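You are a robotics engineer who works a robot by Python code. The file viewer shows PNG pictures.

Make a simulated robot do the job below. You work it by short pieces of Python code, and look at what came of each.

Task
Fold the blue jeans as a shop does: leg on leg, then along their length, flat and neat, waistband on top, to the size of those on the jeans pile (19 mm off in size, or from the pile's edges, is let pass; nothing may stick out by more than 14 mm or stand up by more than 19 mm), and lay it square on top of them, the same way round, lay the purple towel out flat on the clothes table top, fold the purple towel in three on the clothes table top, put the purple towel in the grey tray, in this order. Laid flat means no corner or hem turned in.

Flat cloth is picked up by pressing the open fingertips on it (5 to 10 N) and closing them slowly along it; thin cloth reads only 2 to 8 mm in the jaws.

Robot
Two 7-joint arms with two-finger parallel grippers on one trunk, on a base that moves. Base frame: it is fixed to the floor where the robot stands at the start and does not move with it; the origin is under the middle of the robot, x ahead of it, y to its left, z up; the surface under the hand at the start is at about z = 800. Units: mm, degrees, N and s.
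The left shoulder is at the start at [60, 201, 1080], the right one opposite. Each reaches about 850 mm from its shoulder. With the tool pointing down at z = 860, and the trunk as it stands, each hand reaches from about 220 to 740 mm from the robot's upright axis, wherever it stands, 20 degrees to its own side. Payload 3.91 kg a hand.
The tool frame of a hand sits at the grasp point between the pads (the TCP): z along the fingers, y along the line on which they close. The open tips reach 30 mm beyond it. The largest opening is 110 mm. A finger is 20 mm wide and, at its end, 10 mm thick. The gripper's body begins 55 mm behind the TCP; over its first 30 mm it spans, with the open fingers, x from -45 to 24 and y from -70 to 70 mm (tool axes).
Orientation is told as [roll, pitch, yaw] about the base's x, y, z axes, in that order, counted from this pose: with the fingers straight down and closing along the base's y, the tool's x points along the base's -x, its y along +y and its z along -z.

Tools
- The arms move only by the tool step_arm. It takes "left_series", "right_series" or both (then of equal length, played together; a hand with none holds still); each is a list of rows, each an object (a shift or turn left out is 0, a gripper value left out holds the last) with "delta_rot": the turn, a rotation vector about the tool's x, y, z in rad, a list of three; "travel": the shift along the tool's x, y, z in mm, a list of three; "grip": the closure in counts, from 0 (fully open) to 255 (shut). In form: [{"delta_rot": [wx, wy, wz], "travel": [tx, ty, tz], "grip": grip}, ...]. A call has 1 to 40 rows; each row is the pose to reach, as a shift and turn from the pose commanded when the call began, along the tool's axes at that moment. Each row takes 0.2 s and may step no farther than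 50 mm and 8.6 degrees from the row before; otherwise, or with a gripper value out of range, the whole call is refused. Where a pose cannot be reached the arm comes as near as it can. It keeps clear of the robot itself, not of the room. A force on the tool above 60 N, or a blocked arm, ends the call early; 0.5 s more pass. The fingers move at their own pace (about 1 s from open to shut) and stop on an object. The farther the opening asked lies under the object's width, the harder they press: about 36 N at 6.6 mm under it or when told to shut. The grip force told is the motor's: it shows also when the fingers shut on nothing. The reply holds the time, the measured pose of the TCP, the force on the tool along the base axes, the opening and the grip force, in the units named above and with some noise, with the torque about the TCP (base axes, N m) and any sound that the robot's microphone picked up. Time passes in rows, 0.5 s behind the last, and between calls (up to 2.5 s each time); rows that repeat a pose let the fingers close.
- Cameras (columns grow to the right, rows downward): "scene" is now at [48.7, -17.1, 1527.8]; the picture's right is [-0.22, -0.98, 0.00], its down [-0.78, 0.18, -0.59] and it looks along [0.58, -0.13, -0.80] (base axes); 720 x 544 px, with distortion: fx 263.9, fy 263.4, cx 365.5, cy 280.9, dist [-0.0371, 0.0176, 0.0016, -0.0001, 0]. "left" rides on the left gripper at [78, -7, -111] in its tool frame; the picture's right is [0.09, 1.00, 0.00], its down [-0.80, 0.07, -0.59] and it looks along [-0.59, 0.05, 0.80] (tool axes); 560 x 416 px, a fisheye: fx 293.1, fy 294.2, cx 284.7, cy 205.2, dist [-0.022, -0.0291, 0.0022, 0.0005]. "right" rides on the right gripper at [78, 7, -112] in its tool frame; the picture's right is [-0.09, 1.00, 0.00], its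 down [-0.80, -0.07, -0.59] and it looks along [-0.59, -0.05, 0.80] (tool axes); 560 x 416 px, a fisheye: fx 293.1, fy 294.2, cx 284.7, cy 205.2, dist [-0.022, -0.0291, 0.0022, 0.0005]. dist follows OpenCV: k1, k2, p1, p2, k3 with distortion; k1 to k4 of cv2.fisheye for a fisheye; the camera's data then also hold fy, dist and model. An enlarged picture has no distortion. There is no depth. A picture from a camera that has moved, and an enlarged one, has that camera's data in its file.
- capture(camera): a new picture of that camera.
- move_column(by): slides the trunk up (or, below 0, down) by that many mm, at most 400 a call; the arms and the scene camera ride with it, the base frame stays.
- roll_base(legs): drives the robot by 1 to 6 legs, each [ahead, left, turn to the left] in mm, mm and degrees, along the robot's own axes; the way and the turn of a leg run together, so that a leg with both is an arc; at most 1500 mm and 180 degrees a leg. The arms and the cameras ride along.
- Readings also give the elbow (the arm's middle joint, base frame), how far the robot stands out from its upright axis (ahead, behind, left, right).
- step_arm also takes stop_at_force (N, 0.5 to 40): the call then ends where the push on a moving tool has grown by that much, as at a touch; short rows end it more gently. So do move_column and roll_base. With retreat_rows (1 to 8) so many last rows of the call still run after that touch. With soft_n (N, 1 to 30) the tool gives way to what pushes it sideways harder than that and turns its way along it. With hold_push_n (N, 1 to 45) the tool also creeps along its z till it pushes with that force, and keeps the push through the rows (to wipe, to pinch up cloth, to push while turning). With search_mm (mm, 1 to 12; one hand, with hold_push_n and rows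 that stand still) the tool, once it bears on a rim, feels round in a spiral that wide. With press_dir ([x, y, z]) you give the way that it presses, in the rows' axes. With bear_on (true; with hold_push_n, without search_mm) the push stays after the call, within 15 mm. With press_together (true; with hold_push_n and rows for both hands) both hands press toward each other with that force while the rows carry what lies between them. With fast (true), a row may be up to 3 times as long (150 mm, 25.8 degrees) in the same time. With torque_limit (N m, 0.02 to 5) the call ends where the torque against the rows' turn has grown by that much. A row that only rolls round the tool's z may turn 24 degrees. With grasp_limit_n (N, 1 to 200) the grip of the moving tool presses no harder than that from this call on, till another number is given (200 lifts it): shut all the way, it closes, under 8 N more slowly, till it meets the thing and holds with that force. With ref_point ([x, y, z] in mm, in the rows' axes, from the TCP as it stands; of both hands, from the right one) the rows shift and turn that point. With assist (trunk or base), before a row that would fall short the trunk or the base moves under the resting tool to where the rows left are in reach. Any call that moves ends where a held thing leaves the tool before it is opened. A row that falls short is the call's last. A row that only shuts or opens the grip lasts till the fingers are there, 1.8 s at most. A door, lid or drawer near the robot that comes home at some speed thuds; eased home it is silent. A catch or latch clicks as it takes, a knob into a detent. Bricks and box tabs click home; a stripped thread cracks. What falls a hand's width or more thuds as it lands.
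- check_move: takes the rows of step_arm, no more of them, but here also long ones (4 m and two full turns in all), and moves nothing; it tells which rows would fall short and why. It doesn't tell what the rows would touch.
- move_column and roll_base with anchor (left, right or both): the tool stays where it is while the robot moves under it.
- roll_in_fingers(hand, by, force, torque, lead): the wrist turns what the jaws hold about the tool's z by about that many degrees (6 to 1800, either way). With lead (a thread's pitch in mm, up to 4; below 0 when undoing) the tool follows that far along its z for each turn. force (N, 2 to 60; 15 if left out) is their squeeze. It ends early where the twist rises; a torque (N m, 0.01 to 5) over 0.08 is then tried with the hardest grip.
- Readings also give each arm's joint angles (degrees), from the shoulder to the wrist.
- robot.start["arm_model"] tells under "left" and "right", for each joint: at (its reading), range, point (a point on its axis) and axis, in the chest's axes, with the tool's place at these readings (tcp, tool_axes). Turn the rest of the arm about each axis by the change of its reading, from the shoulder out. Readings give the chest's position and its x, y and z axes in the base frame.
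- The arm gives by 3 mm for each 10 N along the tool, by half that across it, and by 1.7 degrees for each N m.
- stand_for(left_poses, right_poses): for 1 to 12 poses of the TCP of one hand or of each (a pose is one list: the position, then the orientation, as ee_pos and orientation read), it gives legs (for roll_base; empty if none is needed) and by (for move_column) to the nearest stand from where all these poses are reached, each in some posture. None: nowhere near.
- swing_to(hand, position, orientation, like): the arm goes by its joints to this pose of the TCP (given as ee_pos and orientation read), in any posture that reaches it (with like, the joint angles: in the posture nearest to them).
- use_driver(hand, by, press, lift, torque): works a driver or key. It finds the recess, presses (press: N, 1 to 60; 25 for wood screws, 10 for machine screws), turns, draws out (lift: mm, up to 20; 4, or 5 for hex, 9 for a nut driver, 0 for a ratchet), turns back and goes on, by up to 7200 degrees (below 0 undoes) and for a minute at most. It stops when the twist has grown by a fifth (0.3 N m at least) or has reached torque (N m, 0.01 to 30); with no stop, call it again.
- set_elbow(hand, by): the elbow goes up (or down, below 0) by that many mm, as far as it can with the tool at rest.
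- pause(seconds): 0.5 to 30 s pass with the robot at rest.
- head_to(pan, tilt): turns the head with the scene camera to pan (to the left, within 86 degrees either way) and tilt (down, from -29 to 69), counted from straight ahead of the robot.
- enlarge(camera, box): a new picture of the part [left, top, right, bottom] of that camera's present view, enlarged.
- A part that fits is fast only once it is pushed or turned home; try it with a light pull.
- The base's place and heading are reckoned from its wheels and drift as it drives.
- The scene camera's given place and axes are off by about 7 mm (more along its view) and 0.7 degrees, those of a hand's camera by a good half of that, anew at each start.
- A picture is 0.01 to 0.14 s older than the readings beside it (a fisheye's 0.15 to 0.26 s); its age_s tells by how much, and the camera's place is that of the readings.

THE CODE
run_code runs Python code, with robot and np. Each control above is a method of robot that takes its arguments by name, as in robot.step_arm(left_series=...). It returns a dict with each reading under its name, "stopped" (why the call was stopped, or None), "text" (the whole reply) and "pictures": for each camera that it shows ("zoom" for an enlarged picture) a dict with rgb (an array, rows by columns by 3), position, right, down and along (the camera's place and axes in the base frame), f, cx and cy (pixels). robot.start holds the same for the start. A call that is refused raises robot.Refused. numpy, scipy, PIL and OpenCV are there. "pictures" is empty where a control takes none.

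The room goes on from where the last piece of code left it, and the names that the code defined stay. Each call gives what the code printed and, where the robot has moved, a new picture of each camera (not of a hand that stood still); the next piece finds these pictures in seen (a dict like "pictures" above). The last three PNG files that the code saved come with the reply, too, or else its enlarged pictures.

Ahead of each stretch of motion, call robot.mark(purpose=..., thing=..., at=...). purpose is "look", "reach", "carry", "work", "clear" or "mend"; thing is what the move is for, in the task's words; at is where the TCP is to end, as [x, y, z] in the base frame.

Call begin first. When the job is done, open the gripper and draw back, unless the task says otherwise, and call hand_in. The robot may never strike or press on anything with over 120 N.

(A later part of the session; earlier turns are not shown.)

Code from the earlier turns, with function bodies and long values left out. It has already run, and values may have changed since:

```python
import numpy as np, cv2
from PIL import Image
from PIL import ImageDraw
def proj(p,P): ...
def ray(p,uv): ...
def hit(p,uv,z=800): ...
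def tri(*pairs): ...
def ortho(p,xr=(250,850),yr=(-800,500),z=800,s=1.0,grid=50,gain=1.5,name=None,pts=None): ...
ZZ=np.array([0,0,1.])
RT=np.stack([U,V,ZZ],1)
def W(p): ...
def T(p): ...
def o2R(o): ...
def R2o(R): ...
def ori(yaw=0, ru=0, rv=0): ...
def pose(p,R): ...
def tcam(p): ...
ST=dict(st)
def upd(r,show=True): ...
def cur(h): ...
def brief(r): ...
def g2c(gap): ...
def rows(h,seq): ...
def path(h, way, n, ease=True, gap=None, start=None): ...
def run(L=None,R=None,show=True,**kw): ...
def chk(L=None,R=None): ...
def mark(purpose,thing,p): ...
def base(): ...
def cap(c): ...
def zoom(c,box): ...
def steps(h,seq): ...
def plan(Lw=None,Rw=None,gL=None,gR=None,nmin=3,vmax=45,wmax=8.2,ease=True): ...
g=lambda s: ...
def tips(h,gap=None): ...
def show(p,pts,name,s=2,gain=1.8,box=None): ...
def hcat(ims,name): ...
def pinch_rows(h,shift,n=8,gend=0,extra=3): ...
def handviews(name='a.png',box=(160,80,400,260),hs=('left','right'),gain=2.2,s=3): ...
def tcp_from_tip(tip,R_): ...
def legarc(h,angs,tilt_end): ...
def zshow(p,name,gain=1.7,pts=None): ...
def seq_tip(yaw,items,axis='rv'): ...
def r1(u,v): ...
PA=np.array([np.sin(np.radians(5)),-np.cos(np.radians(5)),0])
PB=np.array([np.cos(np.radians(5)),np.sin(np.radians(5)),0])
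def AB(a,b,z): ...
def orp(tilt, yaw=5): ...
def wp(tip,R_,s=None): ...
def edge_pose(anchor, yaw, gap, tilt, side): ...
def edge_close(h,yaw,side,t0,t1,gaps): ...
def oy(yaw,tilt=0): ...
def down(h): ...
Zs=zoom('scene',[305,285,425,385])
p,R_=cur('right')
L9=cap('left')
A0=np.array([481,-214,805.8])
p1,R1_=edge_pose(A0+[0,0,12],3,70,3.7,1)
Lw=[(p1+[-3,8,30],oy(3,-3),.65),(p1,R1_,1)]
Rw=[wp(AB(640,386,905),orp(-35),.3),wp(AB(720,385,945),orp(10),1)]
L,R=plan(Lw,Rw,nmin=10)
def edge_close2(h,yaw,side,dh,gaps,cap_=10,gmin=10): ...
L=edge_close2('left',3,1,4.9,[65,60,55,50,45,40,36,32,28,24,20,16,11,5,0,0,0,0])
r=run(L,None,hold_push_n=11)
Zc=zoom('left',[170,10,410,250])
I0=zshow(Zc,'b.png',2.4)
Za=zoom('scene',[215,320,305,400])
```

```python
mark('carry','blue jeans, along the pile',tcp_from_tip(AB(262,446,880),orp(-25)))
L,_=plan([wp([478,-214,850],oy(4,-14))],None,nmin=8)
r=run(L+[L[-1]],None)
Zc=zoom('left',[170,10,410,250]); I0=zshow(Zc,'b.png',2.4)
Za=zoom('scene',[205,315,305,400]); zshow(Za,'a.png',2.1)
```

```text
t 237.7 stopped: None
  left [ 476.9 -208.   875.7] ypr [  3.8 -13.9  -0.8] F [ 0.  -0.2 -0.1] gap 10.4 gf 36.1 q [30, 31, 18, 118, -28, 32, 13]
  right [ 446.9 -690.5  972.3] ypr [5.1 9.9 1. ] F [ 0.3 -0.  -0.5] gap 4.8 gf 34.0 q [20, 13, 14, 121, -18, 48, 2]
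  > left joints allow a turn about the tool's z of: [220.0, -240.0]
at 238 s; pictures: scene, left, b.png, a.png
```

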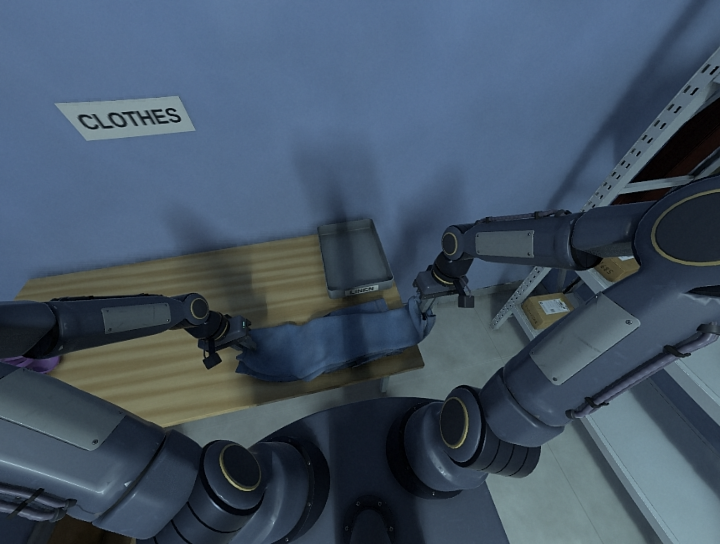

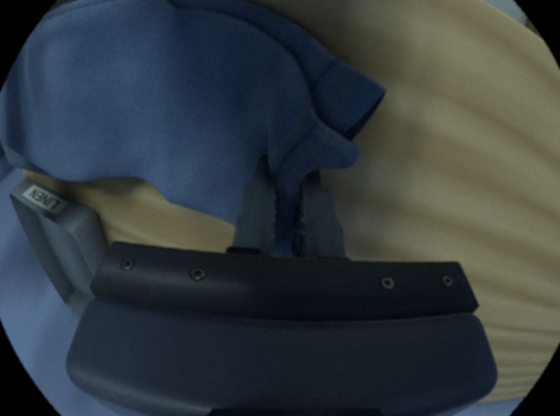

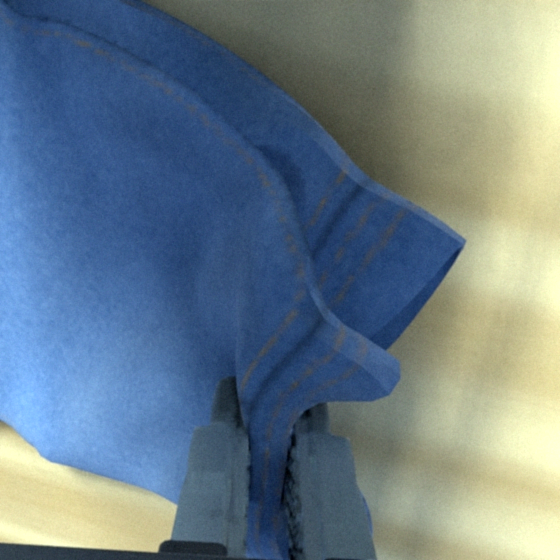

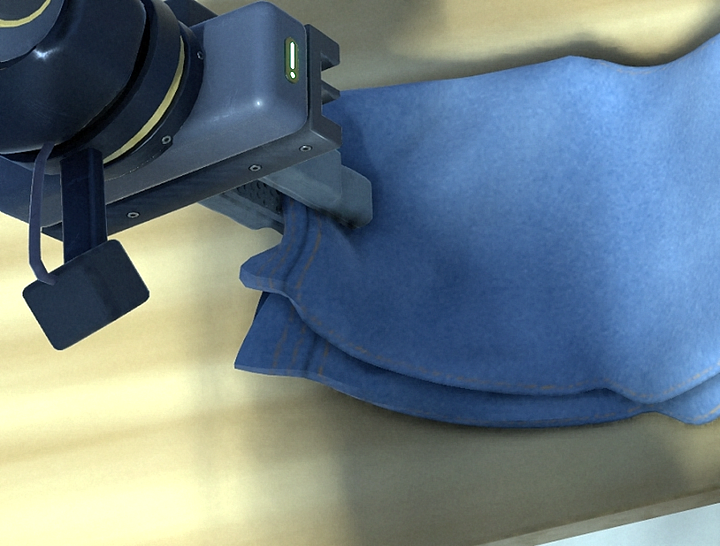

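```python
import glob
fs=sorted(glob.glob('*.png')); print(len(fs),fs[-40:])
f=[x for x in fs if 'right' in x][-1]; print(Image.open(f).info)
```

```text
3 ['a.png', 'b.png', 'c.png']
Traceback (most recent call last):
  File "code77", line 4, in <module>
    f=[x for x in fs if 'right' in x][-1]; print(Image.open(f).info)
      ~~~~~~~~~~~~~~~~~~~~~~~~~~~~~~~^^^^
IndexError: list index out of range
at 238 s; pictures: none, as the robot has not moved
```

```python
Lw=[wp(AB(255,452,880),orp(-24),.55),wp(AB(272,432,884),orp(-28),1)]
Rw=[wp(AB(789,378,890),orp(42),.55),wp(AB(808,360,886),orp(46),1)]
L,R=plan(Lw,Rw,nmin=18); chk(L,R)
r=run(L,R)
Za=zoom('scene',[225,285,465,410]); zshow(Za,'a.png',2.1)
def orthoAB(p,z,name,ar=(200,720),br=(290,540),s=2.6,gain=2,box=None,grid=20):
    M=np.stack([PB,-PA,ZZ],1); q=dict(p)
    for k in('position','right','down','along'): q[k]=p[k]@M
    ortho(q,xr=br,yr=(-ar[1],-ar[0]),z=z,s=s,name=name,grid=grid,gain=gain)
    if box is not None:
        I=Image.open(name).copy(); D=ImageDraw.Draw(I)
        D.rectangle([(box[0]-ar[0])*s,(br[1]-box[3])*s,(box[1]-ar[0])*s,(br[1]-box[2])*s],outline=(255,60,60)); I.save(name)
PBOX=(446,674,329,500)
orthoAB(Za,855,'b.png',box=PBOX); orthoAB(Zs,848,'c.png',box=PBOX,ar=(400,720))
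```

```text
every row is in reach
t 241.6 stopped: None
  left [ 453.3 -218.6  910.9] ypr [  5.8 -28.2  -2.6] F [ 0.5 -0.2  0.1] gap 10.4 gf 35.9 q [49, 27, 32, 121, -9, 36, -7]
  right [ 431.3 -794.2  906.6] ypr [ 7.  45.6  4.8] F [ 0.4  1.3 -0.5] gap 4.8 gf 33.3 q [57, 33, 17, 102, 8, 66, -50]
  > left joints allow a turn about the tool's z of: [210.0, -250.0]
  > right joints allow a turn about the tool's z of: [270.0, -190.0]
at 242 s; pictures: scene, right, left, a.png, b.png, c.png
```

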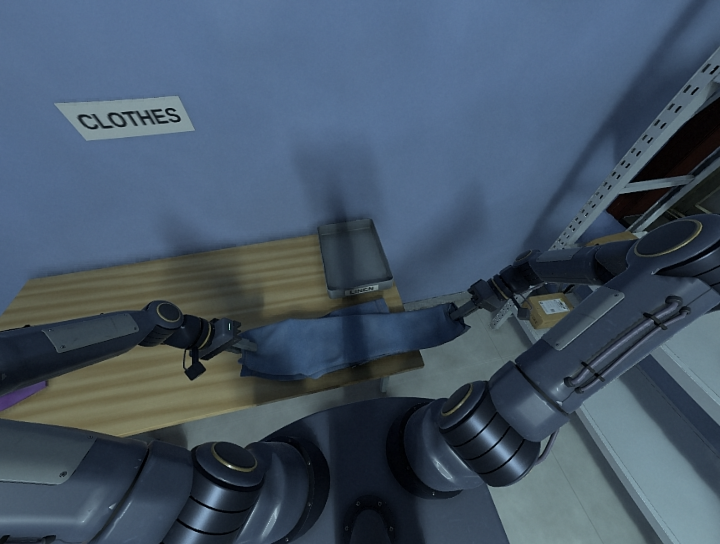

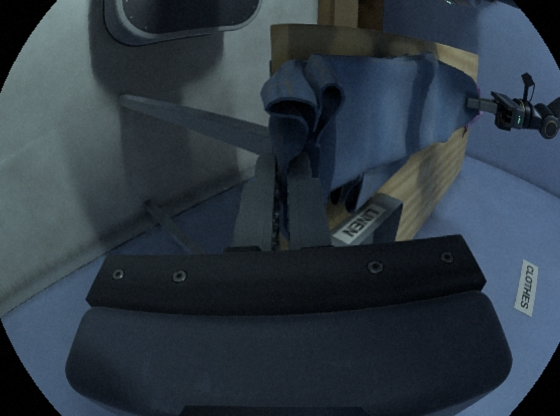

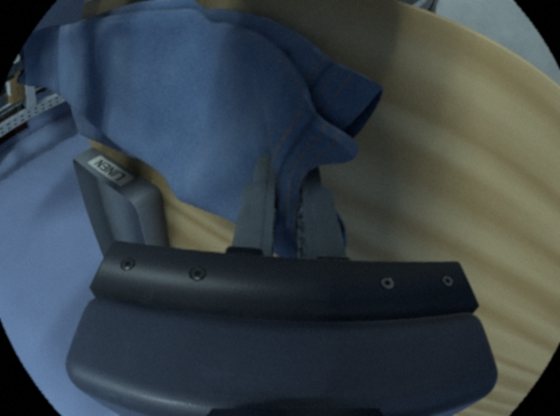

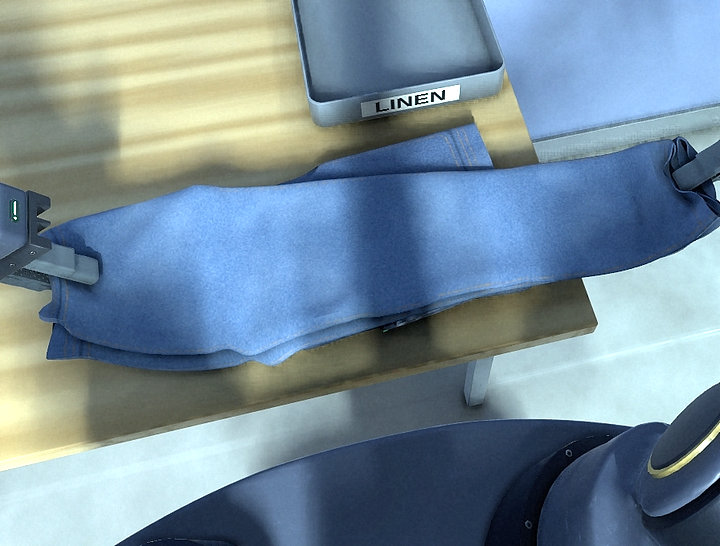

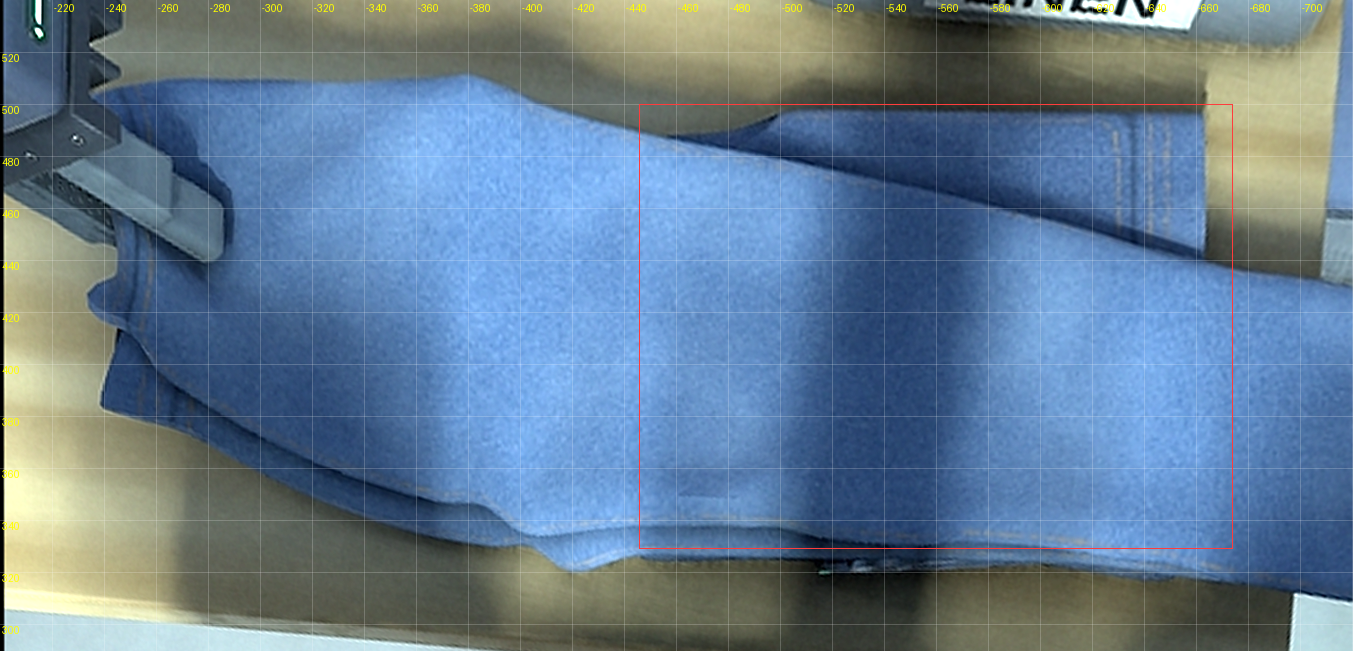

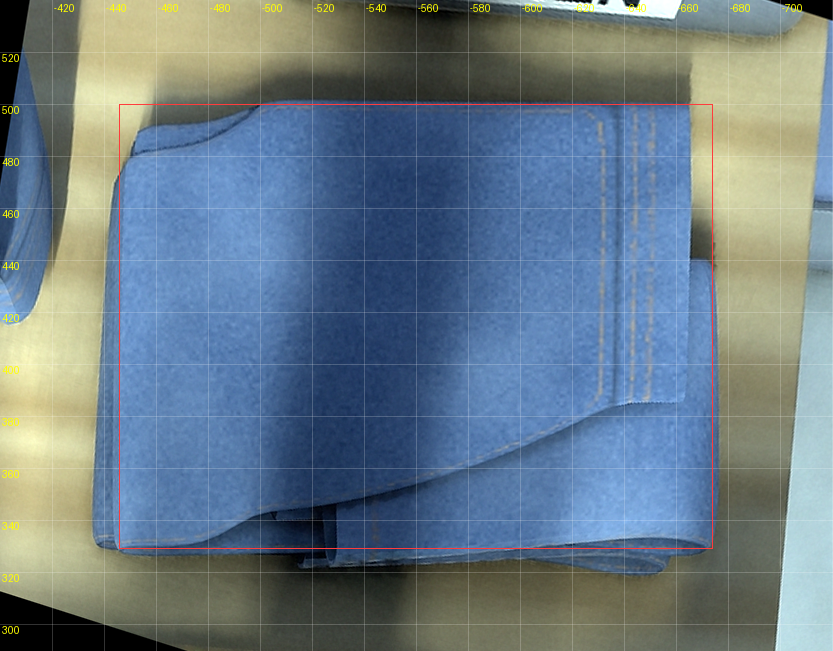

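```python
mark('work','blue jeans, fold the hems in',tcp_from_tip(AB(546,386,880),orp(-35)))
Rw=[wp(AB(806,377,892),orp(45),.14),wp(AB(772,382,945),orp(30),.34),wp(AB(695,385,980),orp(2),.57),wp(AB(605,386,945),orp(-24),.8),wp(AB(548,386,884),orp(-35),1)]
_,R=plan(None,Rw,nmin=22); print(len(R)); chk(None,R)
r=run(None,R)
Za=zoom('scene',[290,285,440,395]); zshow(Za,'a.png',2.1)
orthoAB(Za,860,'b.png',box=PBOX,ar=(380,720))
Rc=cap('right'); orthoAB(Rc,860,'c.png',box=(434,665,334,505),ar=(380,720))
```

```text
26
every row is in reach
t 247.8 stopped: None
  left [ 453.3 -218.2  910.6] ypr [  5.9 -28.3  -2.6] F [ 0.6 -0.3  0.4] gap 10.4 gf 35.8 q [49, 27, 32, 121, -9, 36, -7]
  right [ 430.6 -495.9  909.8] ypr [  6.2 -34.4  -3.5] F [ 0.1 -0.3 -0.2] gap 4.8 gf 32.8 q [-29, 55, 18, 108, -54, 77, 82]
  > right joints allow a turn about the tool's z of: [170.0, -270.0]
at 248 s; pictures: scene, right, a.png, b.png, c.png
```

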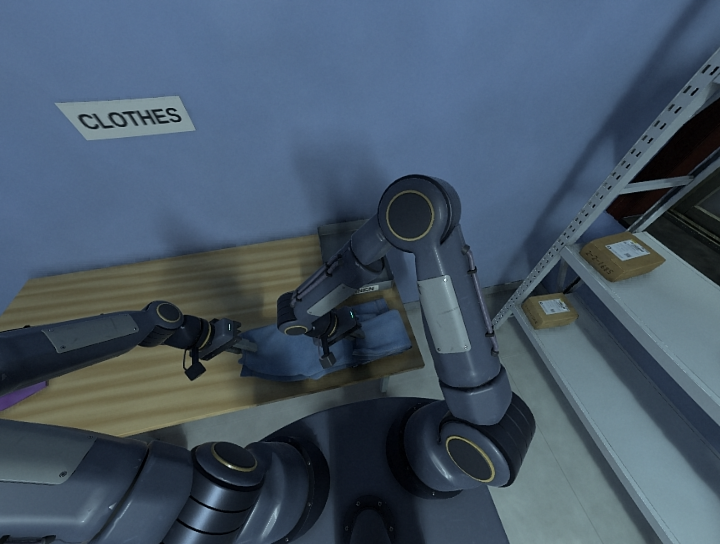

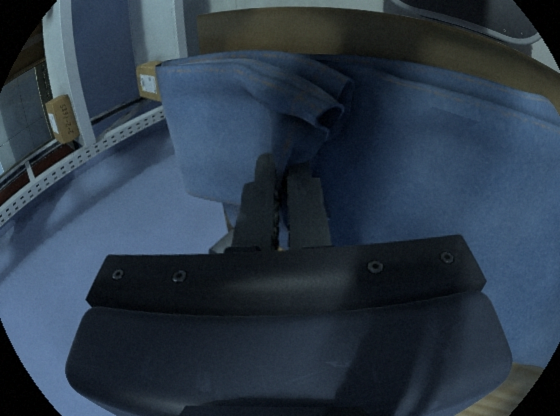

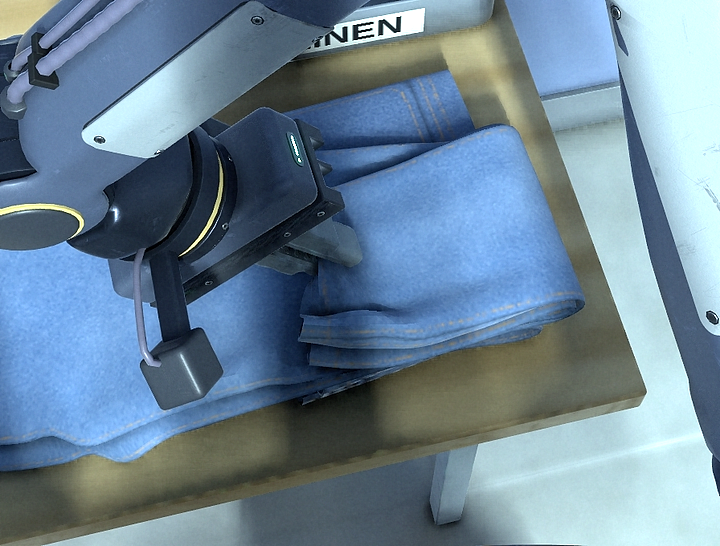

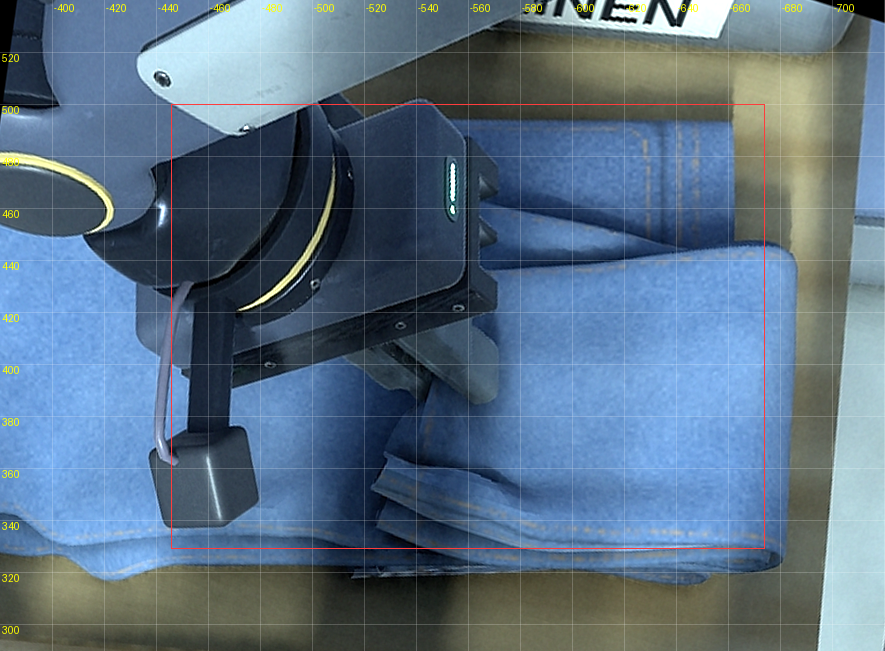

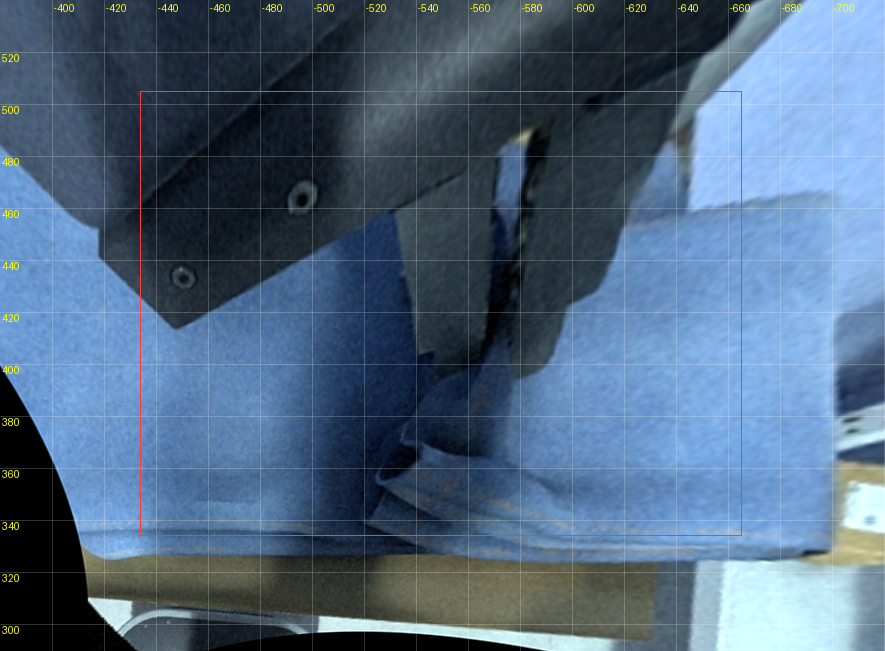

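```python
R=path('right',[wp(AB(529,387,874),orp(-22))],6)
r=run(None,R,show=False)
Za=zoom('scene',[290,285,440,395]); orthoAB(Za,860,'b.png',box=PBOX,ar=(380,720))
mark('clear','blue jeans, hems',[430,-760,1010])
A=AB(531,387,870)
R=[edge_pose(A+[0,0,dz],5,g,t,1)+(g2,) for dz,g,t,g2 in [(2,5,16,0),(0,5,10,0),(0,14,6,18),(0,24,3,28),(0,34,1,38),(1,44,0,48),(5,52,0,54),(14,54,0,54),(32,54,0,54)]]
R+=path('right',[(AB(570,385,985),orp(0),.35),(np.array([420,-790,1040.]),ori(10),1)],13,gap=54,start=R[-1][:2])
print(steps('right',R)); chk(None,R); r=run(None,R)
Za=zoom('scene',[290,285,440,395]); zshow(Za,'a.png',2.1)
orthoAB(Za,860,'c.png',box=PBOX,ar=(380,720))
```

```text
[np.float64(48.13761802848586), np.float64(6.001752153715897)]
every row is in reach
t 255.0 stopped: None
  left [ 453.2 -218.9  910.9] ypr [  5.9 -28.2  -2.7] F [ 0.3 -0.4  0.5] gap 10.4 gf 36.0 q [49, 27, 32, 121, -9, 36, -7]
  right [ 420.7 -788.4 1040.5] ypr [ 9.8 -0.1  0.2] F [ 0.2  0.  -0.1] gap 54.0 gf 0.0 q [37, -1, 23, 116, -22, 61, -14]
  > right joints allow a turn about the tool's z of: [180.0, -150.0]
at 255 s; pictures: scene, right, b.png, a.png, c.png
```

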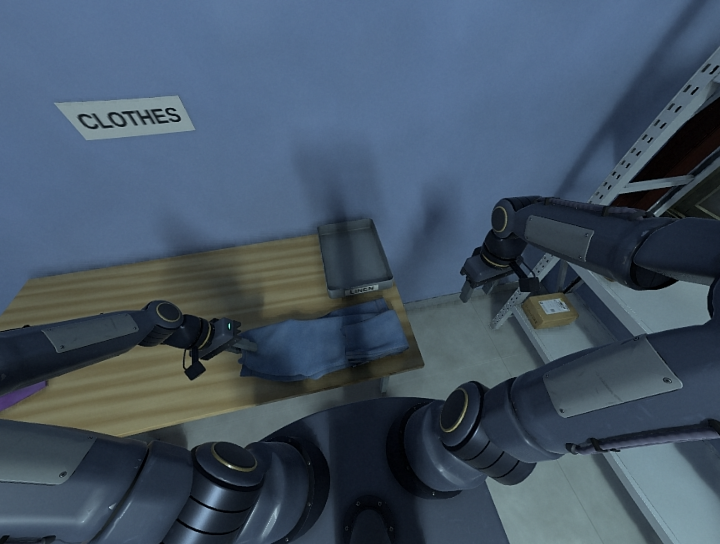

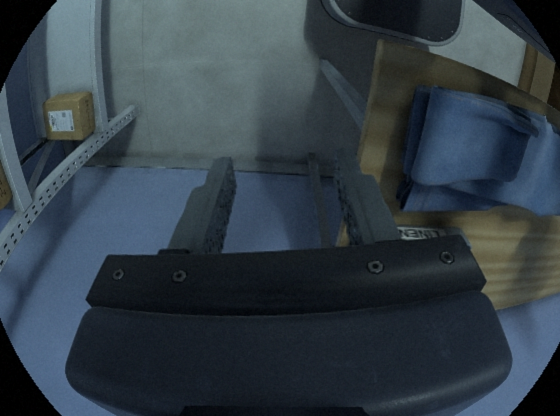

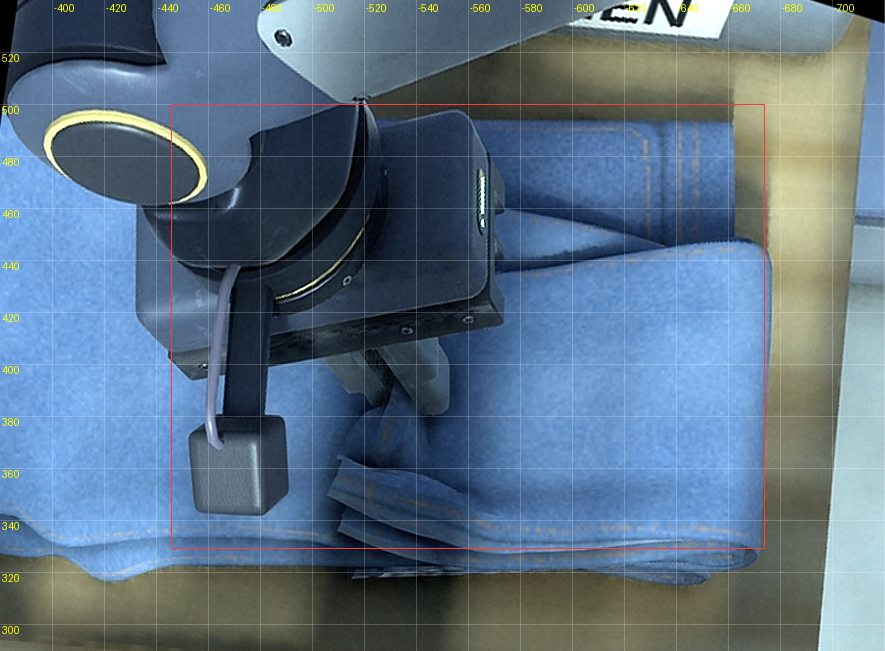

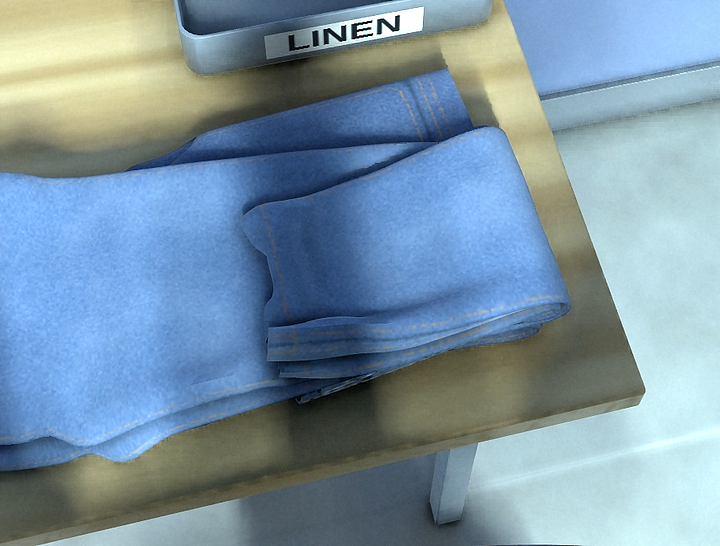

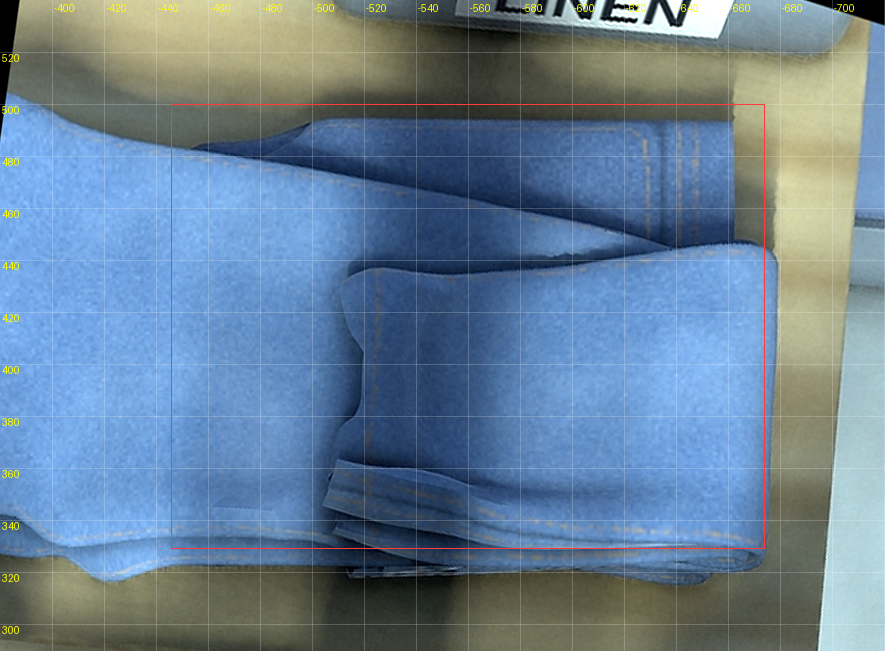

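```python
Zr=zoom('right',[400,70,560,230]); Zs2=zoom('scene',[330,305,410,380]); Zl=zoom('left',[10,0,170,140])
hcat([zshow(Zr,None,2.4),zshow(Zl,None,2.4)],'a.png'); zshow(Zs2,'b.png',2.2)
```

```text
at 255 s; pictures: a.png, b.png
```

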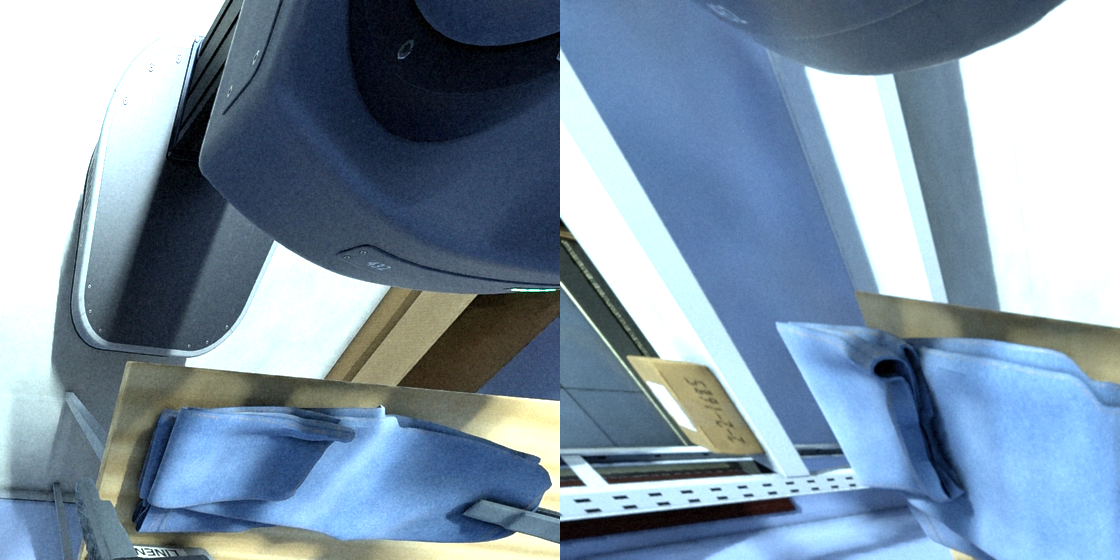

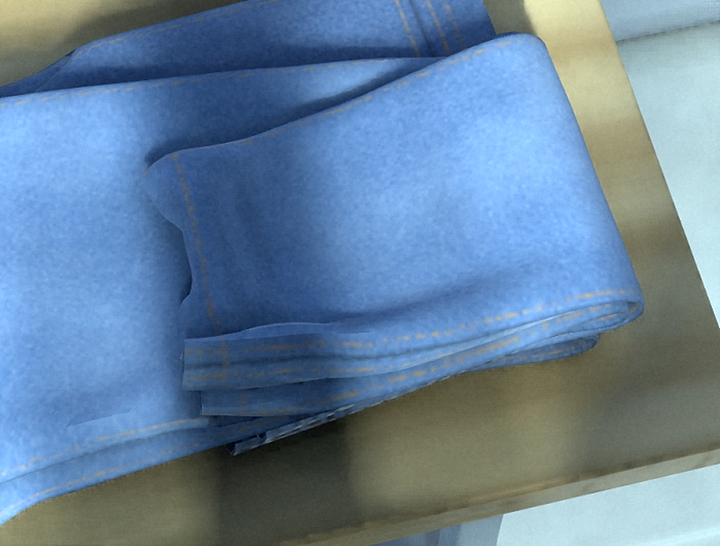

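```python
def ab(p): p=np.asarray(p); return np.array([p@PA,p@PB,p[2]]).round(1)
Zl_=lambda u,v:(u-560,v)
for n,prs in {'inner corner':[(Zs2,(148,176)),(Zr,(293,497)),(Zl,Zl_(948,499))],'roll end far':[(Zs2,(185,340)),(Zr,(352,441))],'roll end near':[(Zs2,(183,390)),(Zr,(350,428))],
  'fold far':[(Zs2,(540,38)),(Zr,(149,497))],'fold near':[(Zs2,(643,305)),(Zr,(180,411)),(Zl,Zl_(778,322))],'hip notch':[(Za,(128,461)),(Zr,(395,416))]}.items():
    X,res=tri(*prs); print(n,ab(X),res)
Zr2=zoom('right',[440,110,540,200]); zshow(Zr2,'a.png',2.4)
Zl2=zoom('left',[20,15,90,85]); zshow(Zl2,'b.png',2.4)
```

```text
inner corner [504.8 424.8 879.6] [8.6 7.  6.6]
roll end far [507.7 346.8 905.7] [1.9 1.9]
roll end near [502.9 336.8 892.1] [3.2 3.2]
fold far [673.3 430.8 875.6] [1.9 1.9]
fold near [669.2 324.9 872.2] [4.2 2.7 1.6]
hip notch [420.6 327.4 855.8] [9.3 9.3]
at 255 s; pictures: a.png, b.png
```

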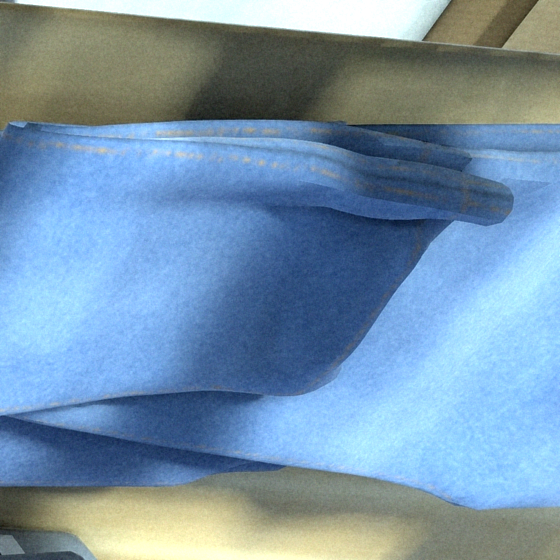

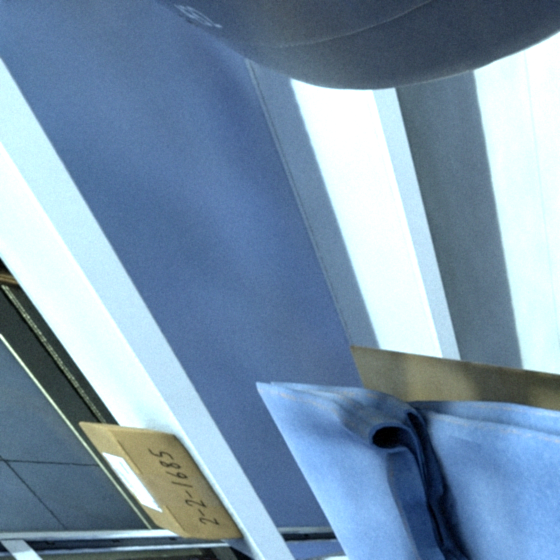

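```python
for n,prs in {'table corner':[(Zr,(126,363)),(Zl2,(352,347))],'roll top':[(Zr2,(512,196)),(Zl2,(380,427))],'fold near':[(Zr2,(10,124)),(Zl2,(257,382))],'inner corner':[(Zr,(293,497)),(Zl,Zl_(925,497))]}.items():
    X,res=tri(*prs); print(n,X,ab(X),res)
print(hit(Zr,[(126,363)],800),hit(Zl2,[(352,347)],800),hit(Za,[(646,393)],800))
Zf=zoom('scene',[445,255,505,310]); Zg=zoom('scene',[205,325,265,375])
hcat([zshow(Zf,None,2,tips('right')),zshow(Zg,None,2,tips('left'))],'a.png')
```

```text
table corner [ 350.3 -680.8  792.4] [708.7 289.6 792.4] [0.4 0.4]
roll top [ 387.1 -458.4  889.8] [490.4 345.7 889.8] [0.5 0.5]
fold near [ 382.3 -636.7  873.6] [667.6 325.4 873.6] [1.2 1.2]
inner corner [ 466.5 -465.2  889.1] [504.1 424.2 889.1] [2.4 2.4]
[[ 349.69799476 -683.23001129  800.        ]] [[ 351.47658526 -663.39645063  800.        ]] [[ 343.26258315 -683.89357809  800.        ]]
at 255 s; pictures: a.png
```

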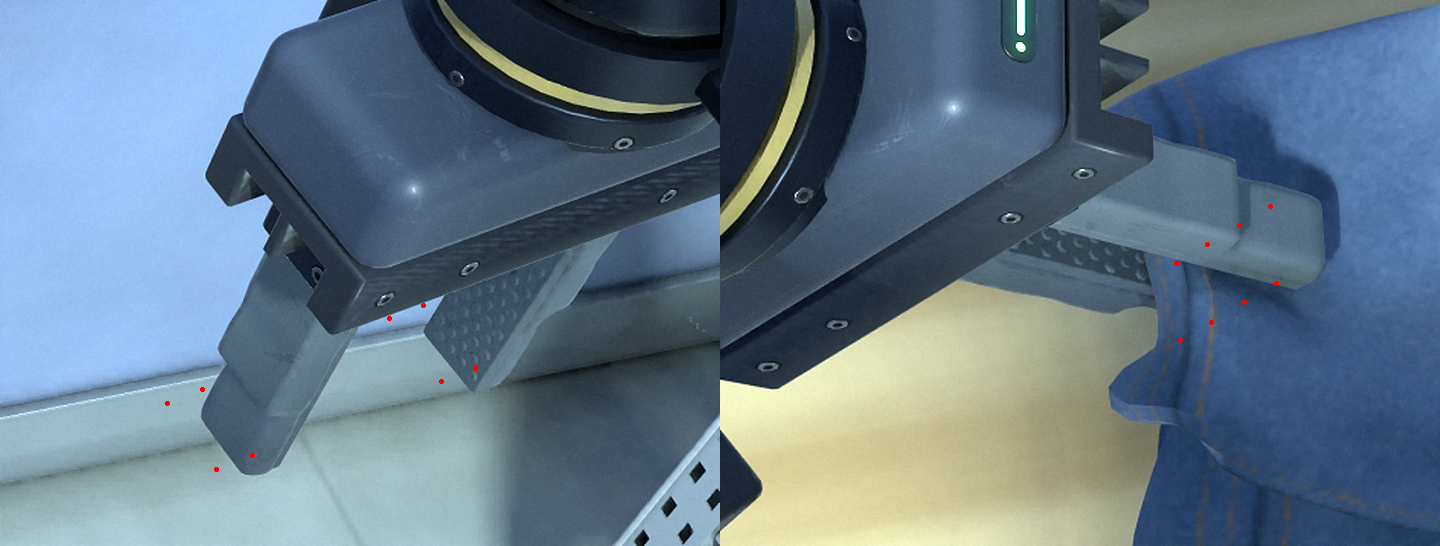

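```python
Rp=ori(95)
mark('work','blue jeans, pat the hems flat',AB(510,381,896))
_,R=plan(None,[(AB(580,380,985),ori(70),.68),(AB(516,381,930),Rp,.9),(AB(512,381,910),Rp,1)],gR=lambda s:54-8*min(1,3*s),nmin=16); print(len(R)); chk(None,R)
run(None,R,show=False)
p=AB(509,381,902)
r=run(None,[(p,Rp,None)]*9,hold_push_n=12)
print(tips('right')[:,2].round(1))
Rc=cap('right'); show(Rc,None,'a.png',2,2.2,[100,20,460,270])
```

```text
20
every row is in reach
t 262.1 stopped: None
  left [ 453.1 -218.4  910.6] ypr [  5.9 -28.3  -2.7] F [ 0.1 -0.3  0.4] gap 10.4 gf 35.7 q [49, 27, 32, 121, -9, 36, -7]
  right [ 424.2 -473.3  892.8] ypr [95.2 -0.1  0.2] F [ 0.4 -0.9 11. ] gap 44.8 gf 0.0 q [-3, 49, 36, 120, -62, 51, -10]
  > right joints allow a turn about the tool's z of: [290.0, -170.0]
[862.7 862.7 862.7 862.7 862.9 862.9 862.9 862.9]
at 262 s; pictures: scene, right, a.png
```

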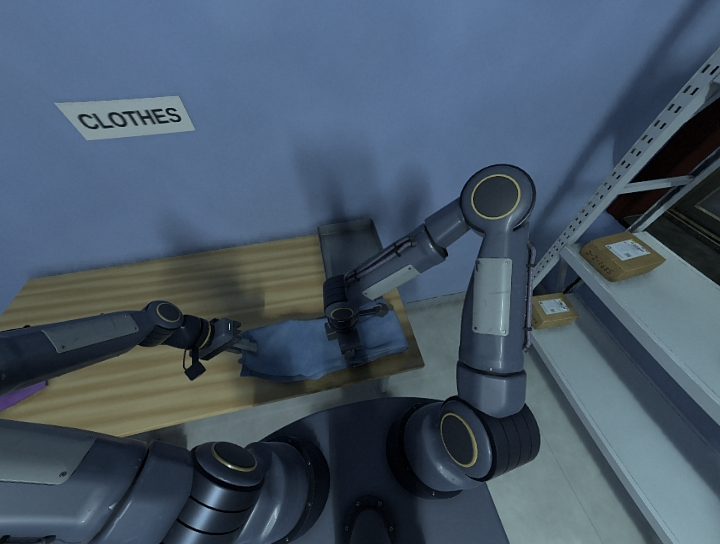

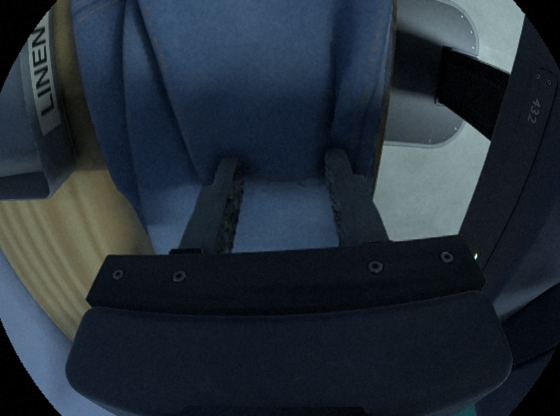

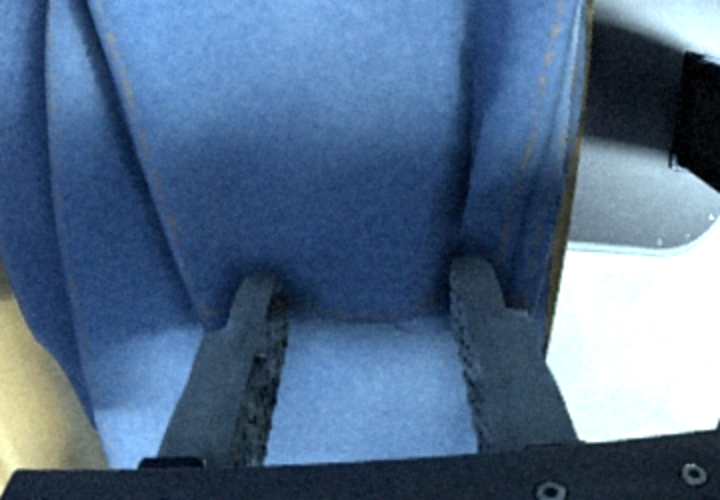

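```python
mark('clear','blue jeans, hems',[420,-820,1040])
_,R=plan(None,[(AB(511,381,935),Rp,.15),(AB(600,378,995),ori(70),.45),(np.array([420,-820,1040.]),ori(15),1)],nmin=14)
r=run(None,R)
Zr2=zoom('right',[430,90,560,220]); Zl2=zoom('left',[20,15,110,125]); Zs3=zoom('scene',[330,305,410,380])
hcat([zshow(Zr2,None,2.2),zshow(Zl2,None,2.2)],'a.png'); zshow(Zs3,'b.png',2.2)
```

```text
t 267.3 stopped: None
  left [ 453.2 -218.9  910.9] ypr [  5.9 -28.2  -2.7] F [ 0.2 -0.3  0.2] gap 10.4 gf 36.0 q [49, 27, 32, 121, -9, 36, -7]
  right [ 417.6 -820.2 1035.4] ypr [15.1  0.3 -0.4] F [-0.1 -0.   0. ] gap 45.1 gf 0.0 q [42, 0, 20, 115, -21, 59, -27]
  > right joints allow a turn about the tool's z of: [190.0, -140.0]
at 267 s; pictures: scene, right, a.png, b.png
```

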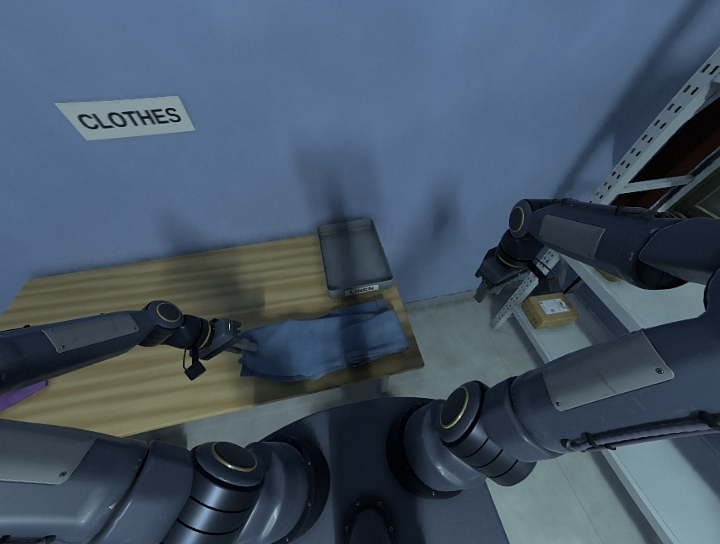

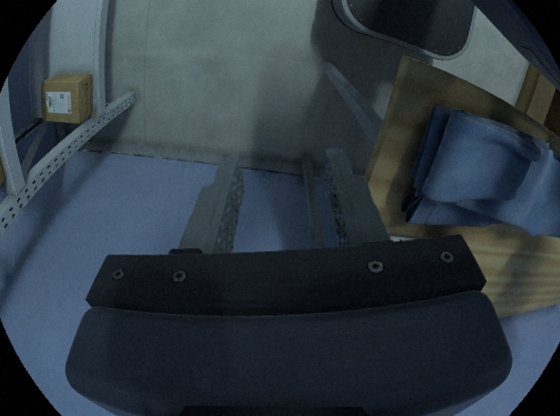

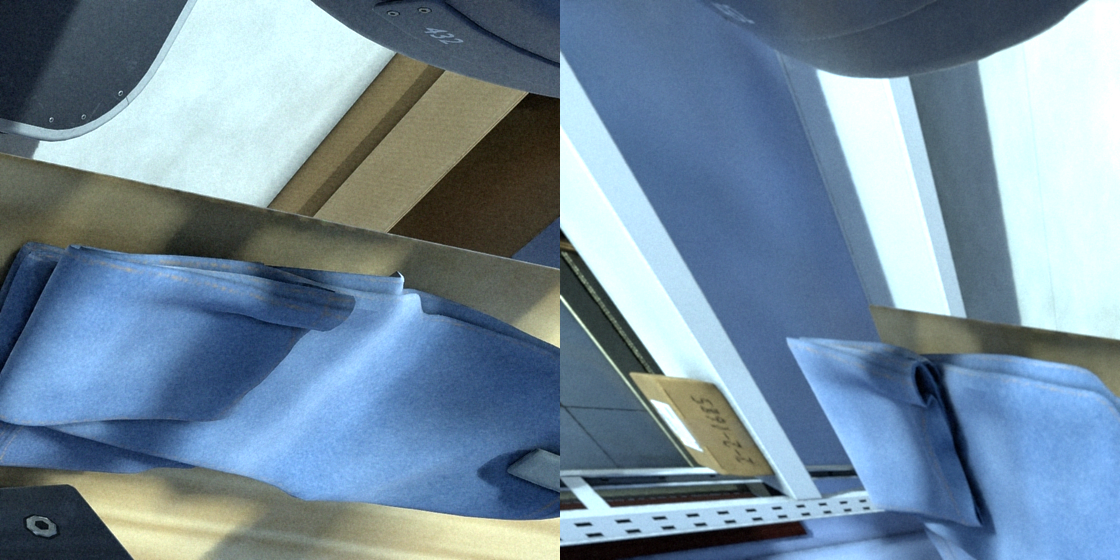

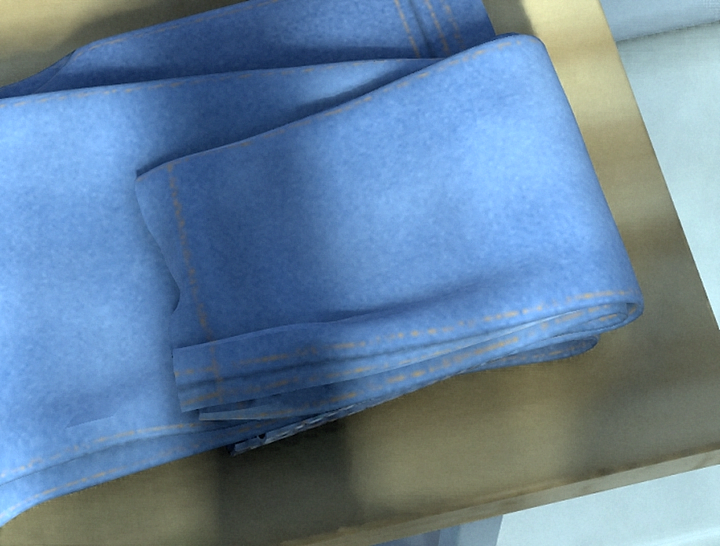

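```python
for n,prs in {'roll top':[(Zr2,(354,310)),(Zl2,(922-560,362))],'fold near':[(Zr2,(72,247)),(Zl2,(787-560,339))],'inner corner':[(Zr2,(228,419)),(Zl2,(978-560,525))]}.items():
    X,res=tri(*prs); print(n,ab(X),res)
mark('work','blue jeans, fold the waist over',tcp_from_tip(AB(592,443,888),orp(30)))
Lw=[wp(AB(305,438,950),orp(-24),.2),wp(AB(400,442,1003),orp(-8),.43),wp(AB(500,443,985),orp(14),.68),wp(AB(565,443,935),orp(28),.87),wp(AB(586,443,900),orp(32),1)]
Rw=[(np.array([400,-885,1060.]),ori(15),.5),(np.array([400,-886,1060.]),ori(15),1)]
L,R=plan(Lw,Rw,nmin=26); print(len(L)); chk(L,R)
```

```text
roll top [482.  340.7 878.1] [2.9 2.9]
fold near [668.5 325.9 873.8] [1.7 1.7]
inner corner [493.3 429.9 872.8] [0. 0.]
26
every row is in reach
at 267 s; pictures: scene
```

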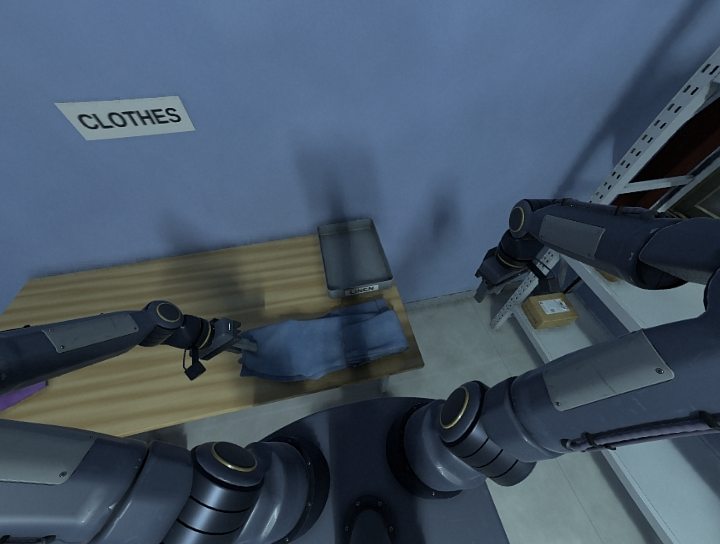

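```python
Sx=cap('scene'); print(T(ST['right_elbow']),ST['stands out'])
print(hit(Sx,[(493,327)],0).round(0), hit(Sx,[(515,316),(600,425),(690,535)],130).round(0))
r=run(L,R); print(T(ST['right_elbow']))
Za=zoom('scene',[290,285,440,395]); zshow(Za,'a.png',2.1)
Lc=cap('left'); Zr2=zoom('right',[420,90,560,230]); hcat([zshow(Zr2,None,2.2),show(Lc,None,None,1.3,2.2)],'b.png')
```

```text
[ 149.58018348 -767.68858837 1398.        ] [400.0, 290.0, 490.0, 430.0]
[[  703. -1436.     0.]] [[  692. -1522.   130.]
 [   73. -1597.   130.]
 [ -300. -1641.   130.]]
t 273.7 stopped: None
  left [ 493.4 -561.7  925.2] ypr [ 6.  31.9  3.2] F [-0.7 -0.7 -1.4] gap 7.6 gf 26.7 q [-38, 74, 21, 66, -46, 95, 77]
  right [ 399.4 -886.4 1059.8] ypr [14.8 -0.1  0.1] F [ 0.2 -0.1  0. ] gap 45.1 gf 0.1 q [46, -2, 14, 107, -18, 65, -40]
  > left joints allow a turn about the tool's z of: [260.0, -140.0]
  > right joints allow a turn about the tool's z of: [210.0, -130.0]
[ 143.44060747 -761.66317499 1400.        ]
at 275 s; pictures: scene, right, left, a.png, b.png
```

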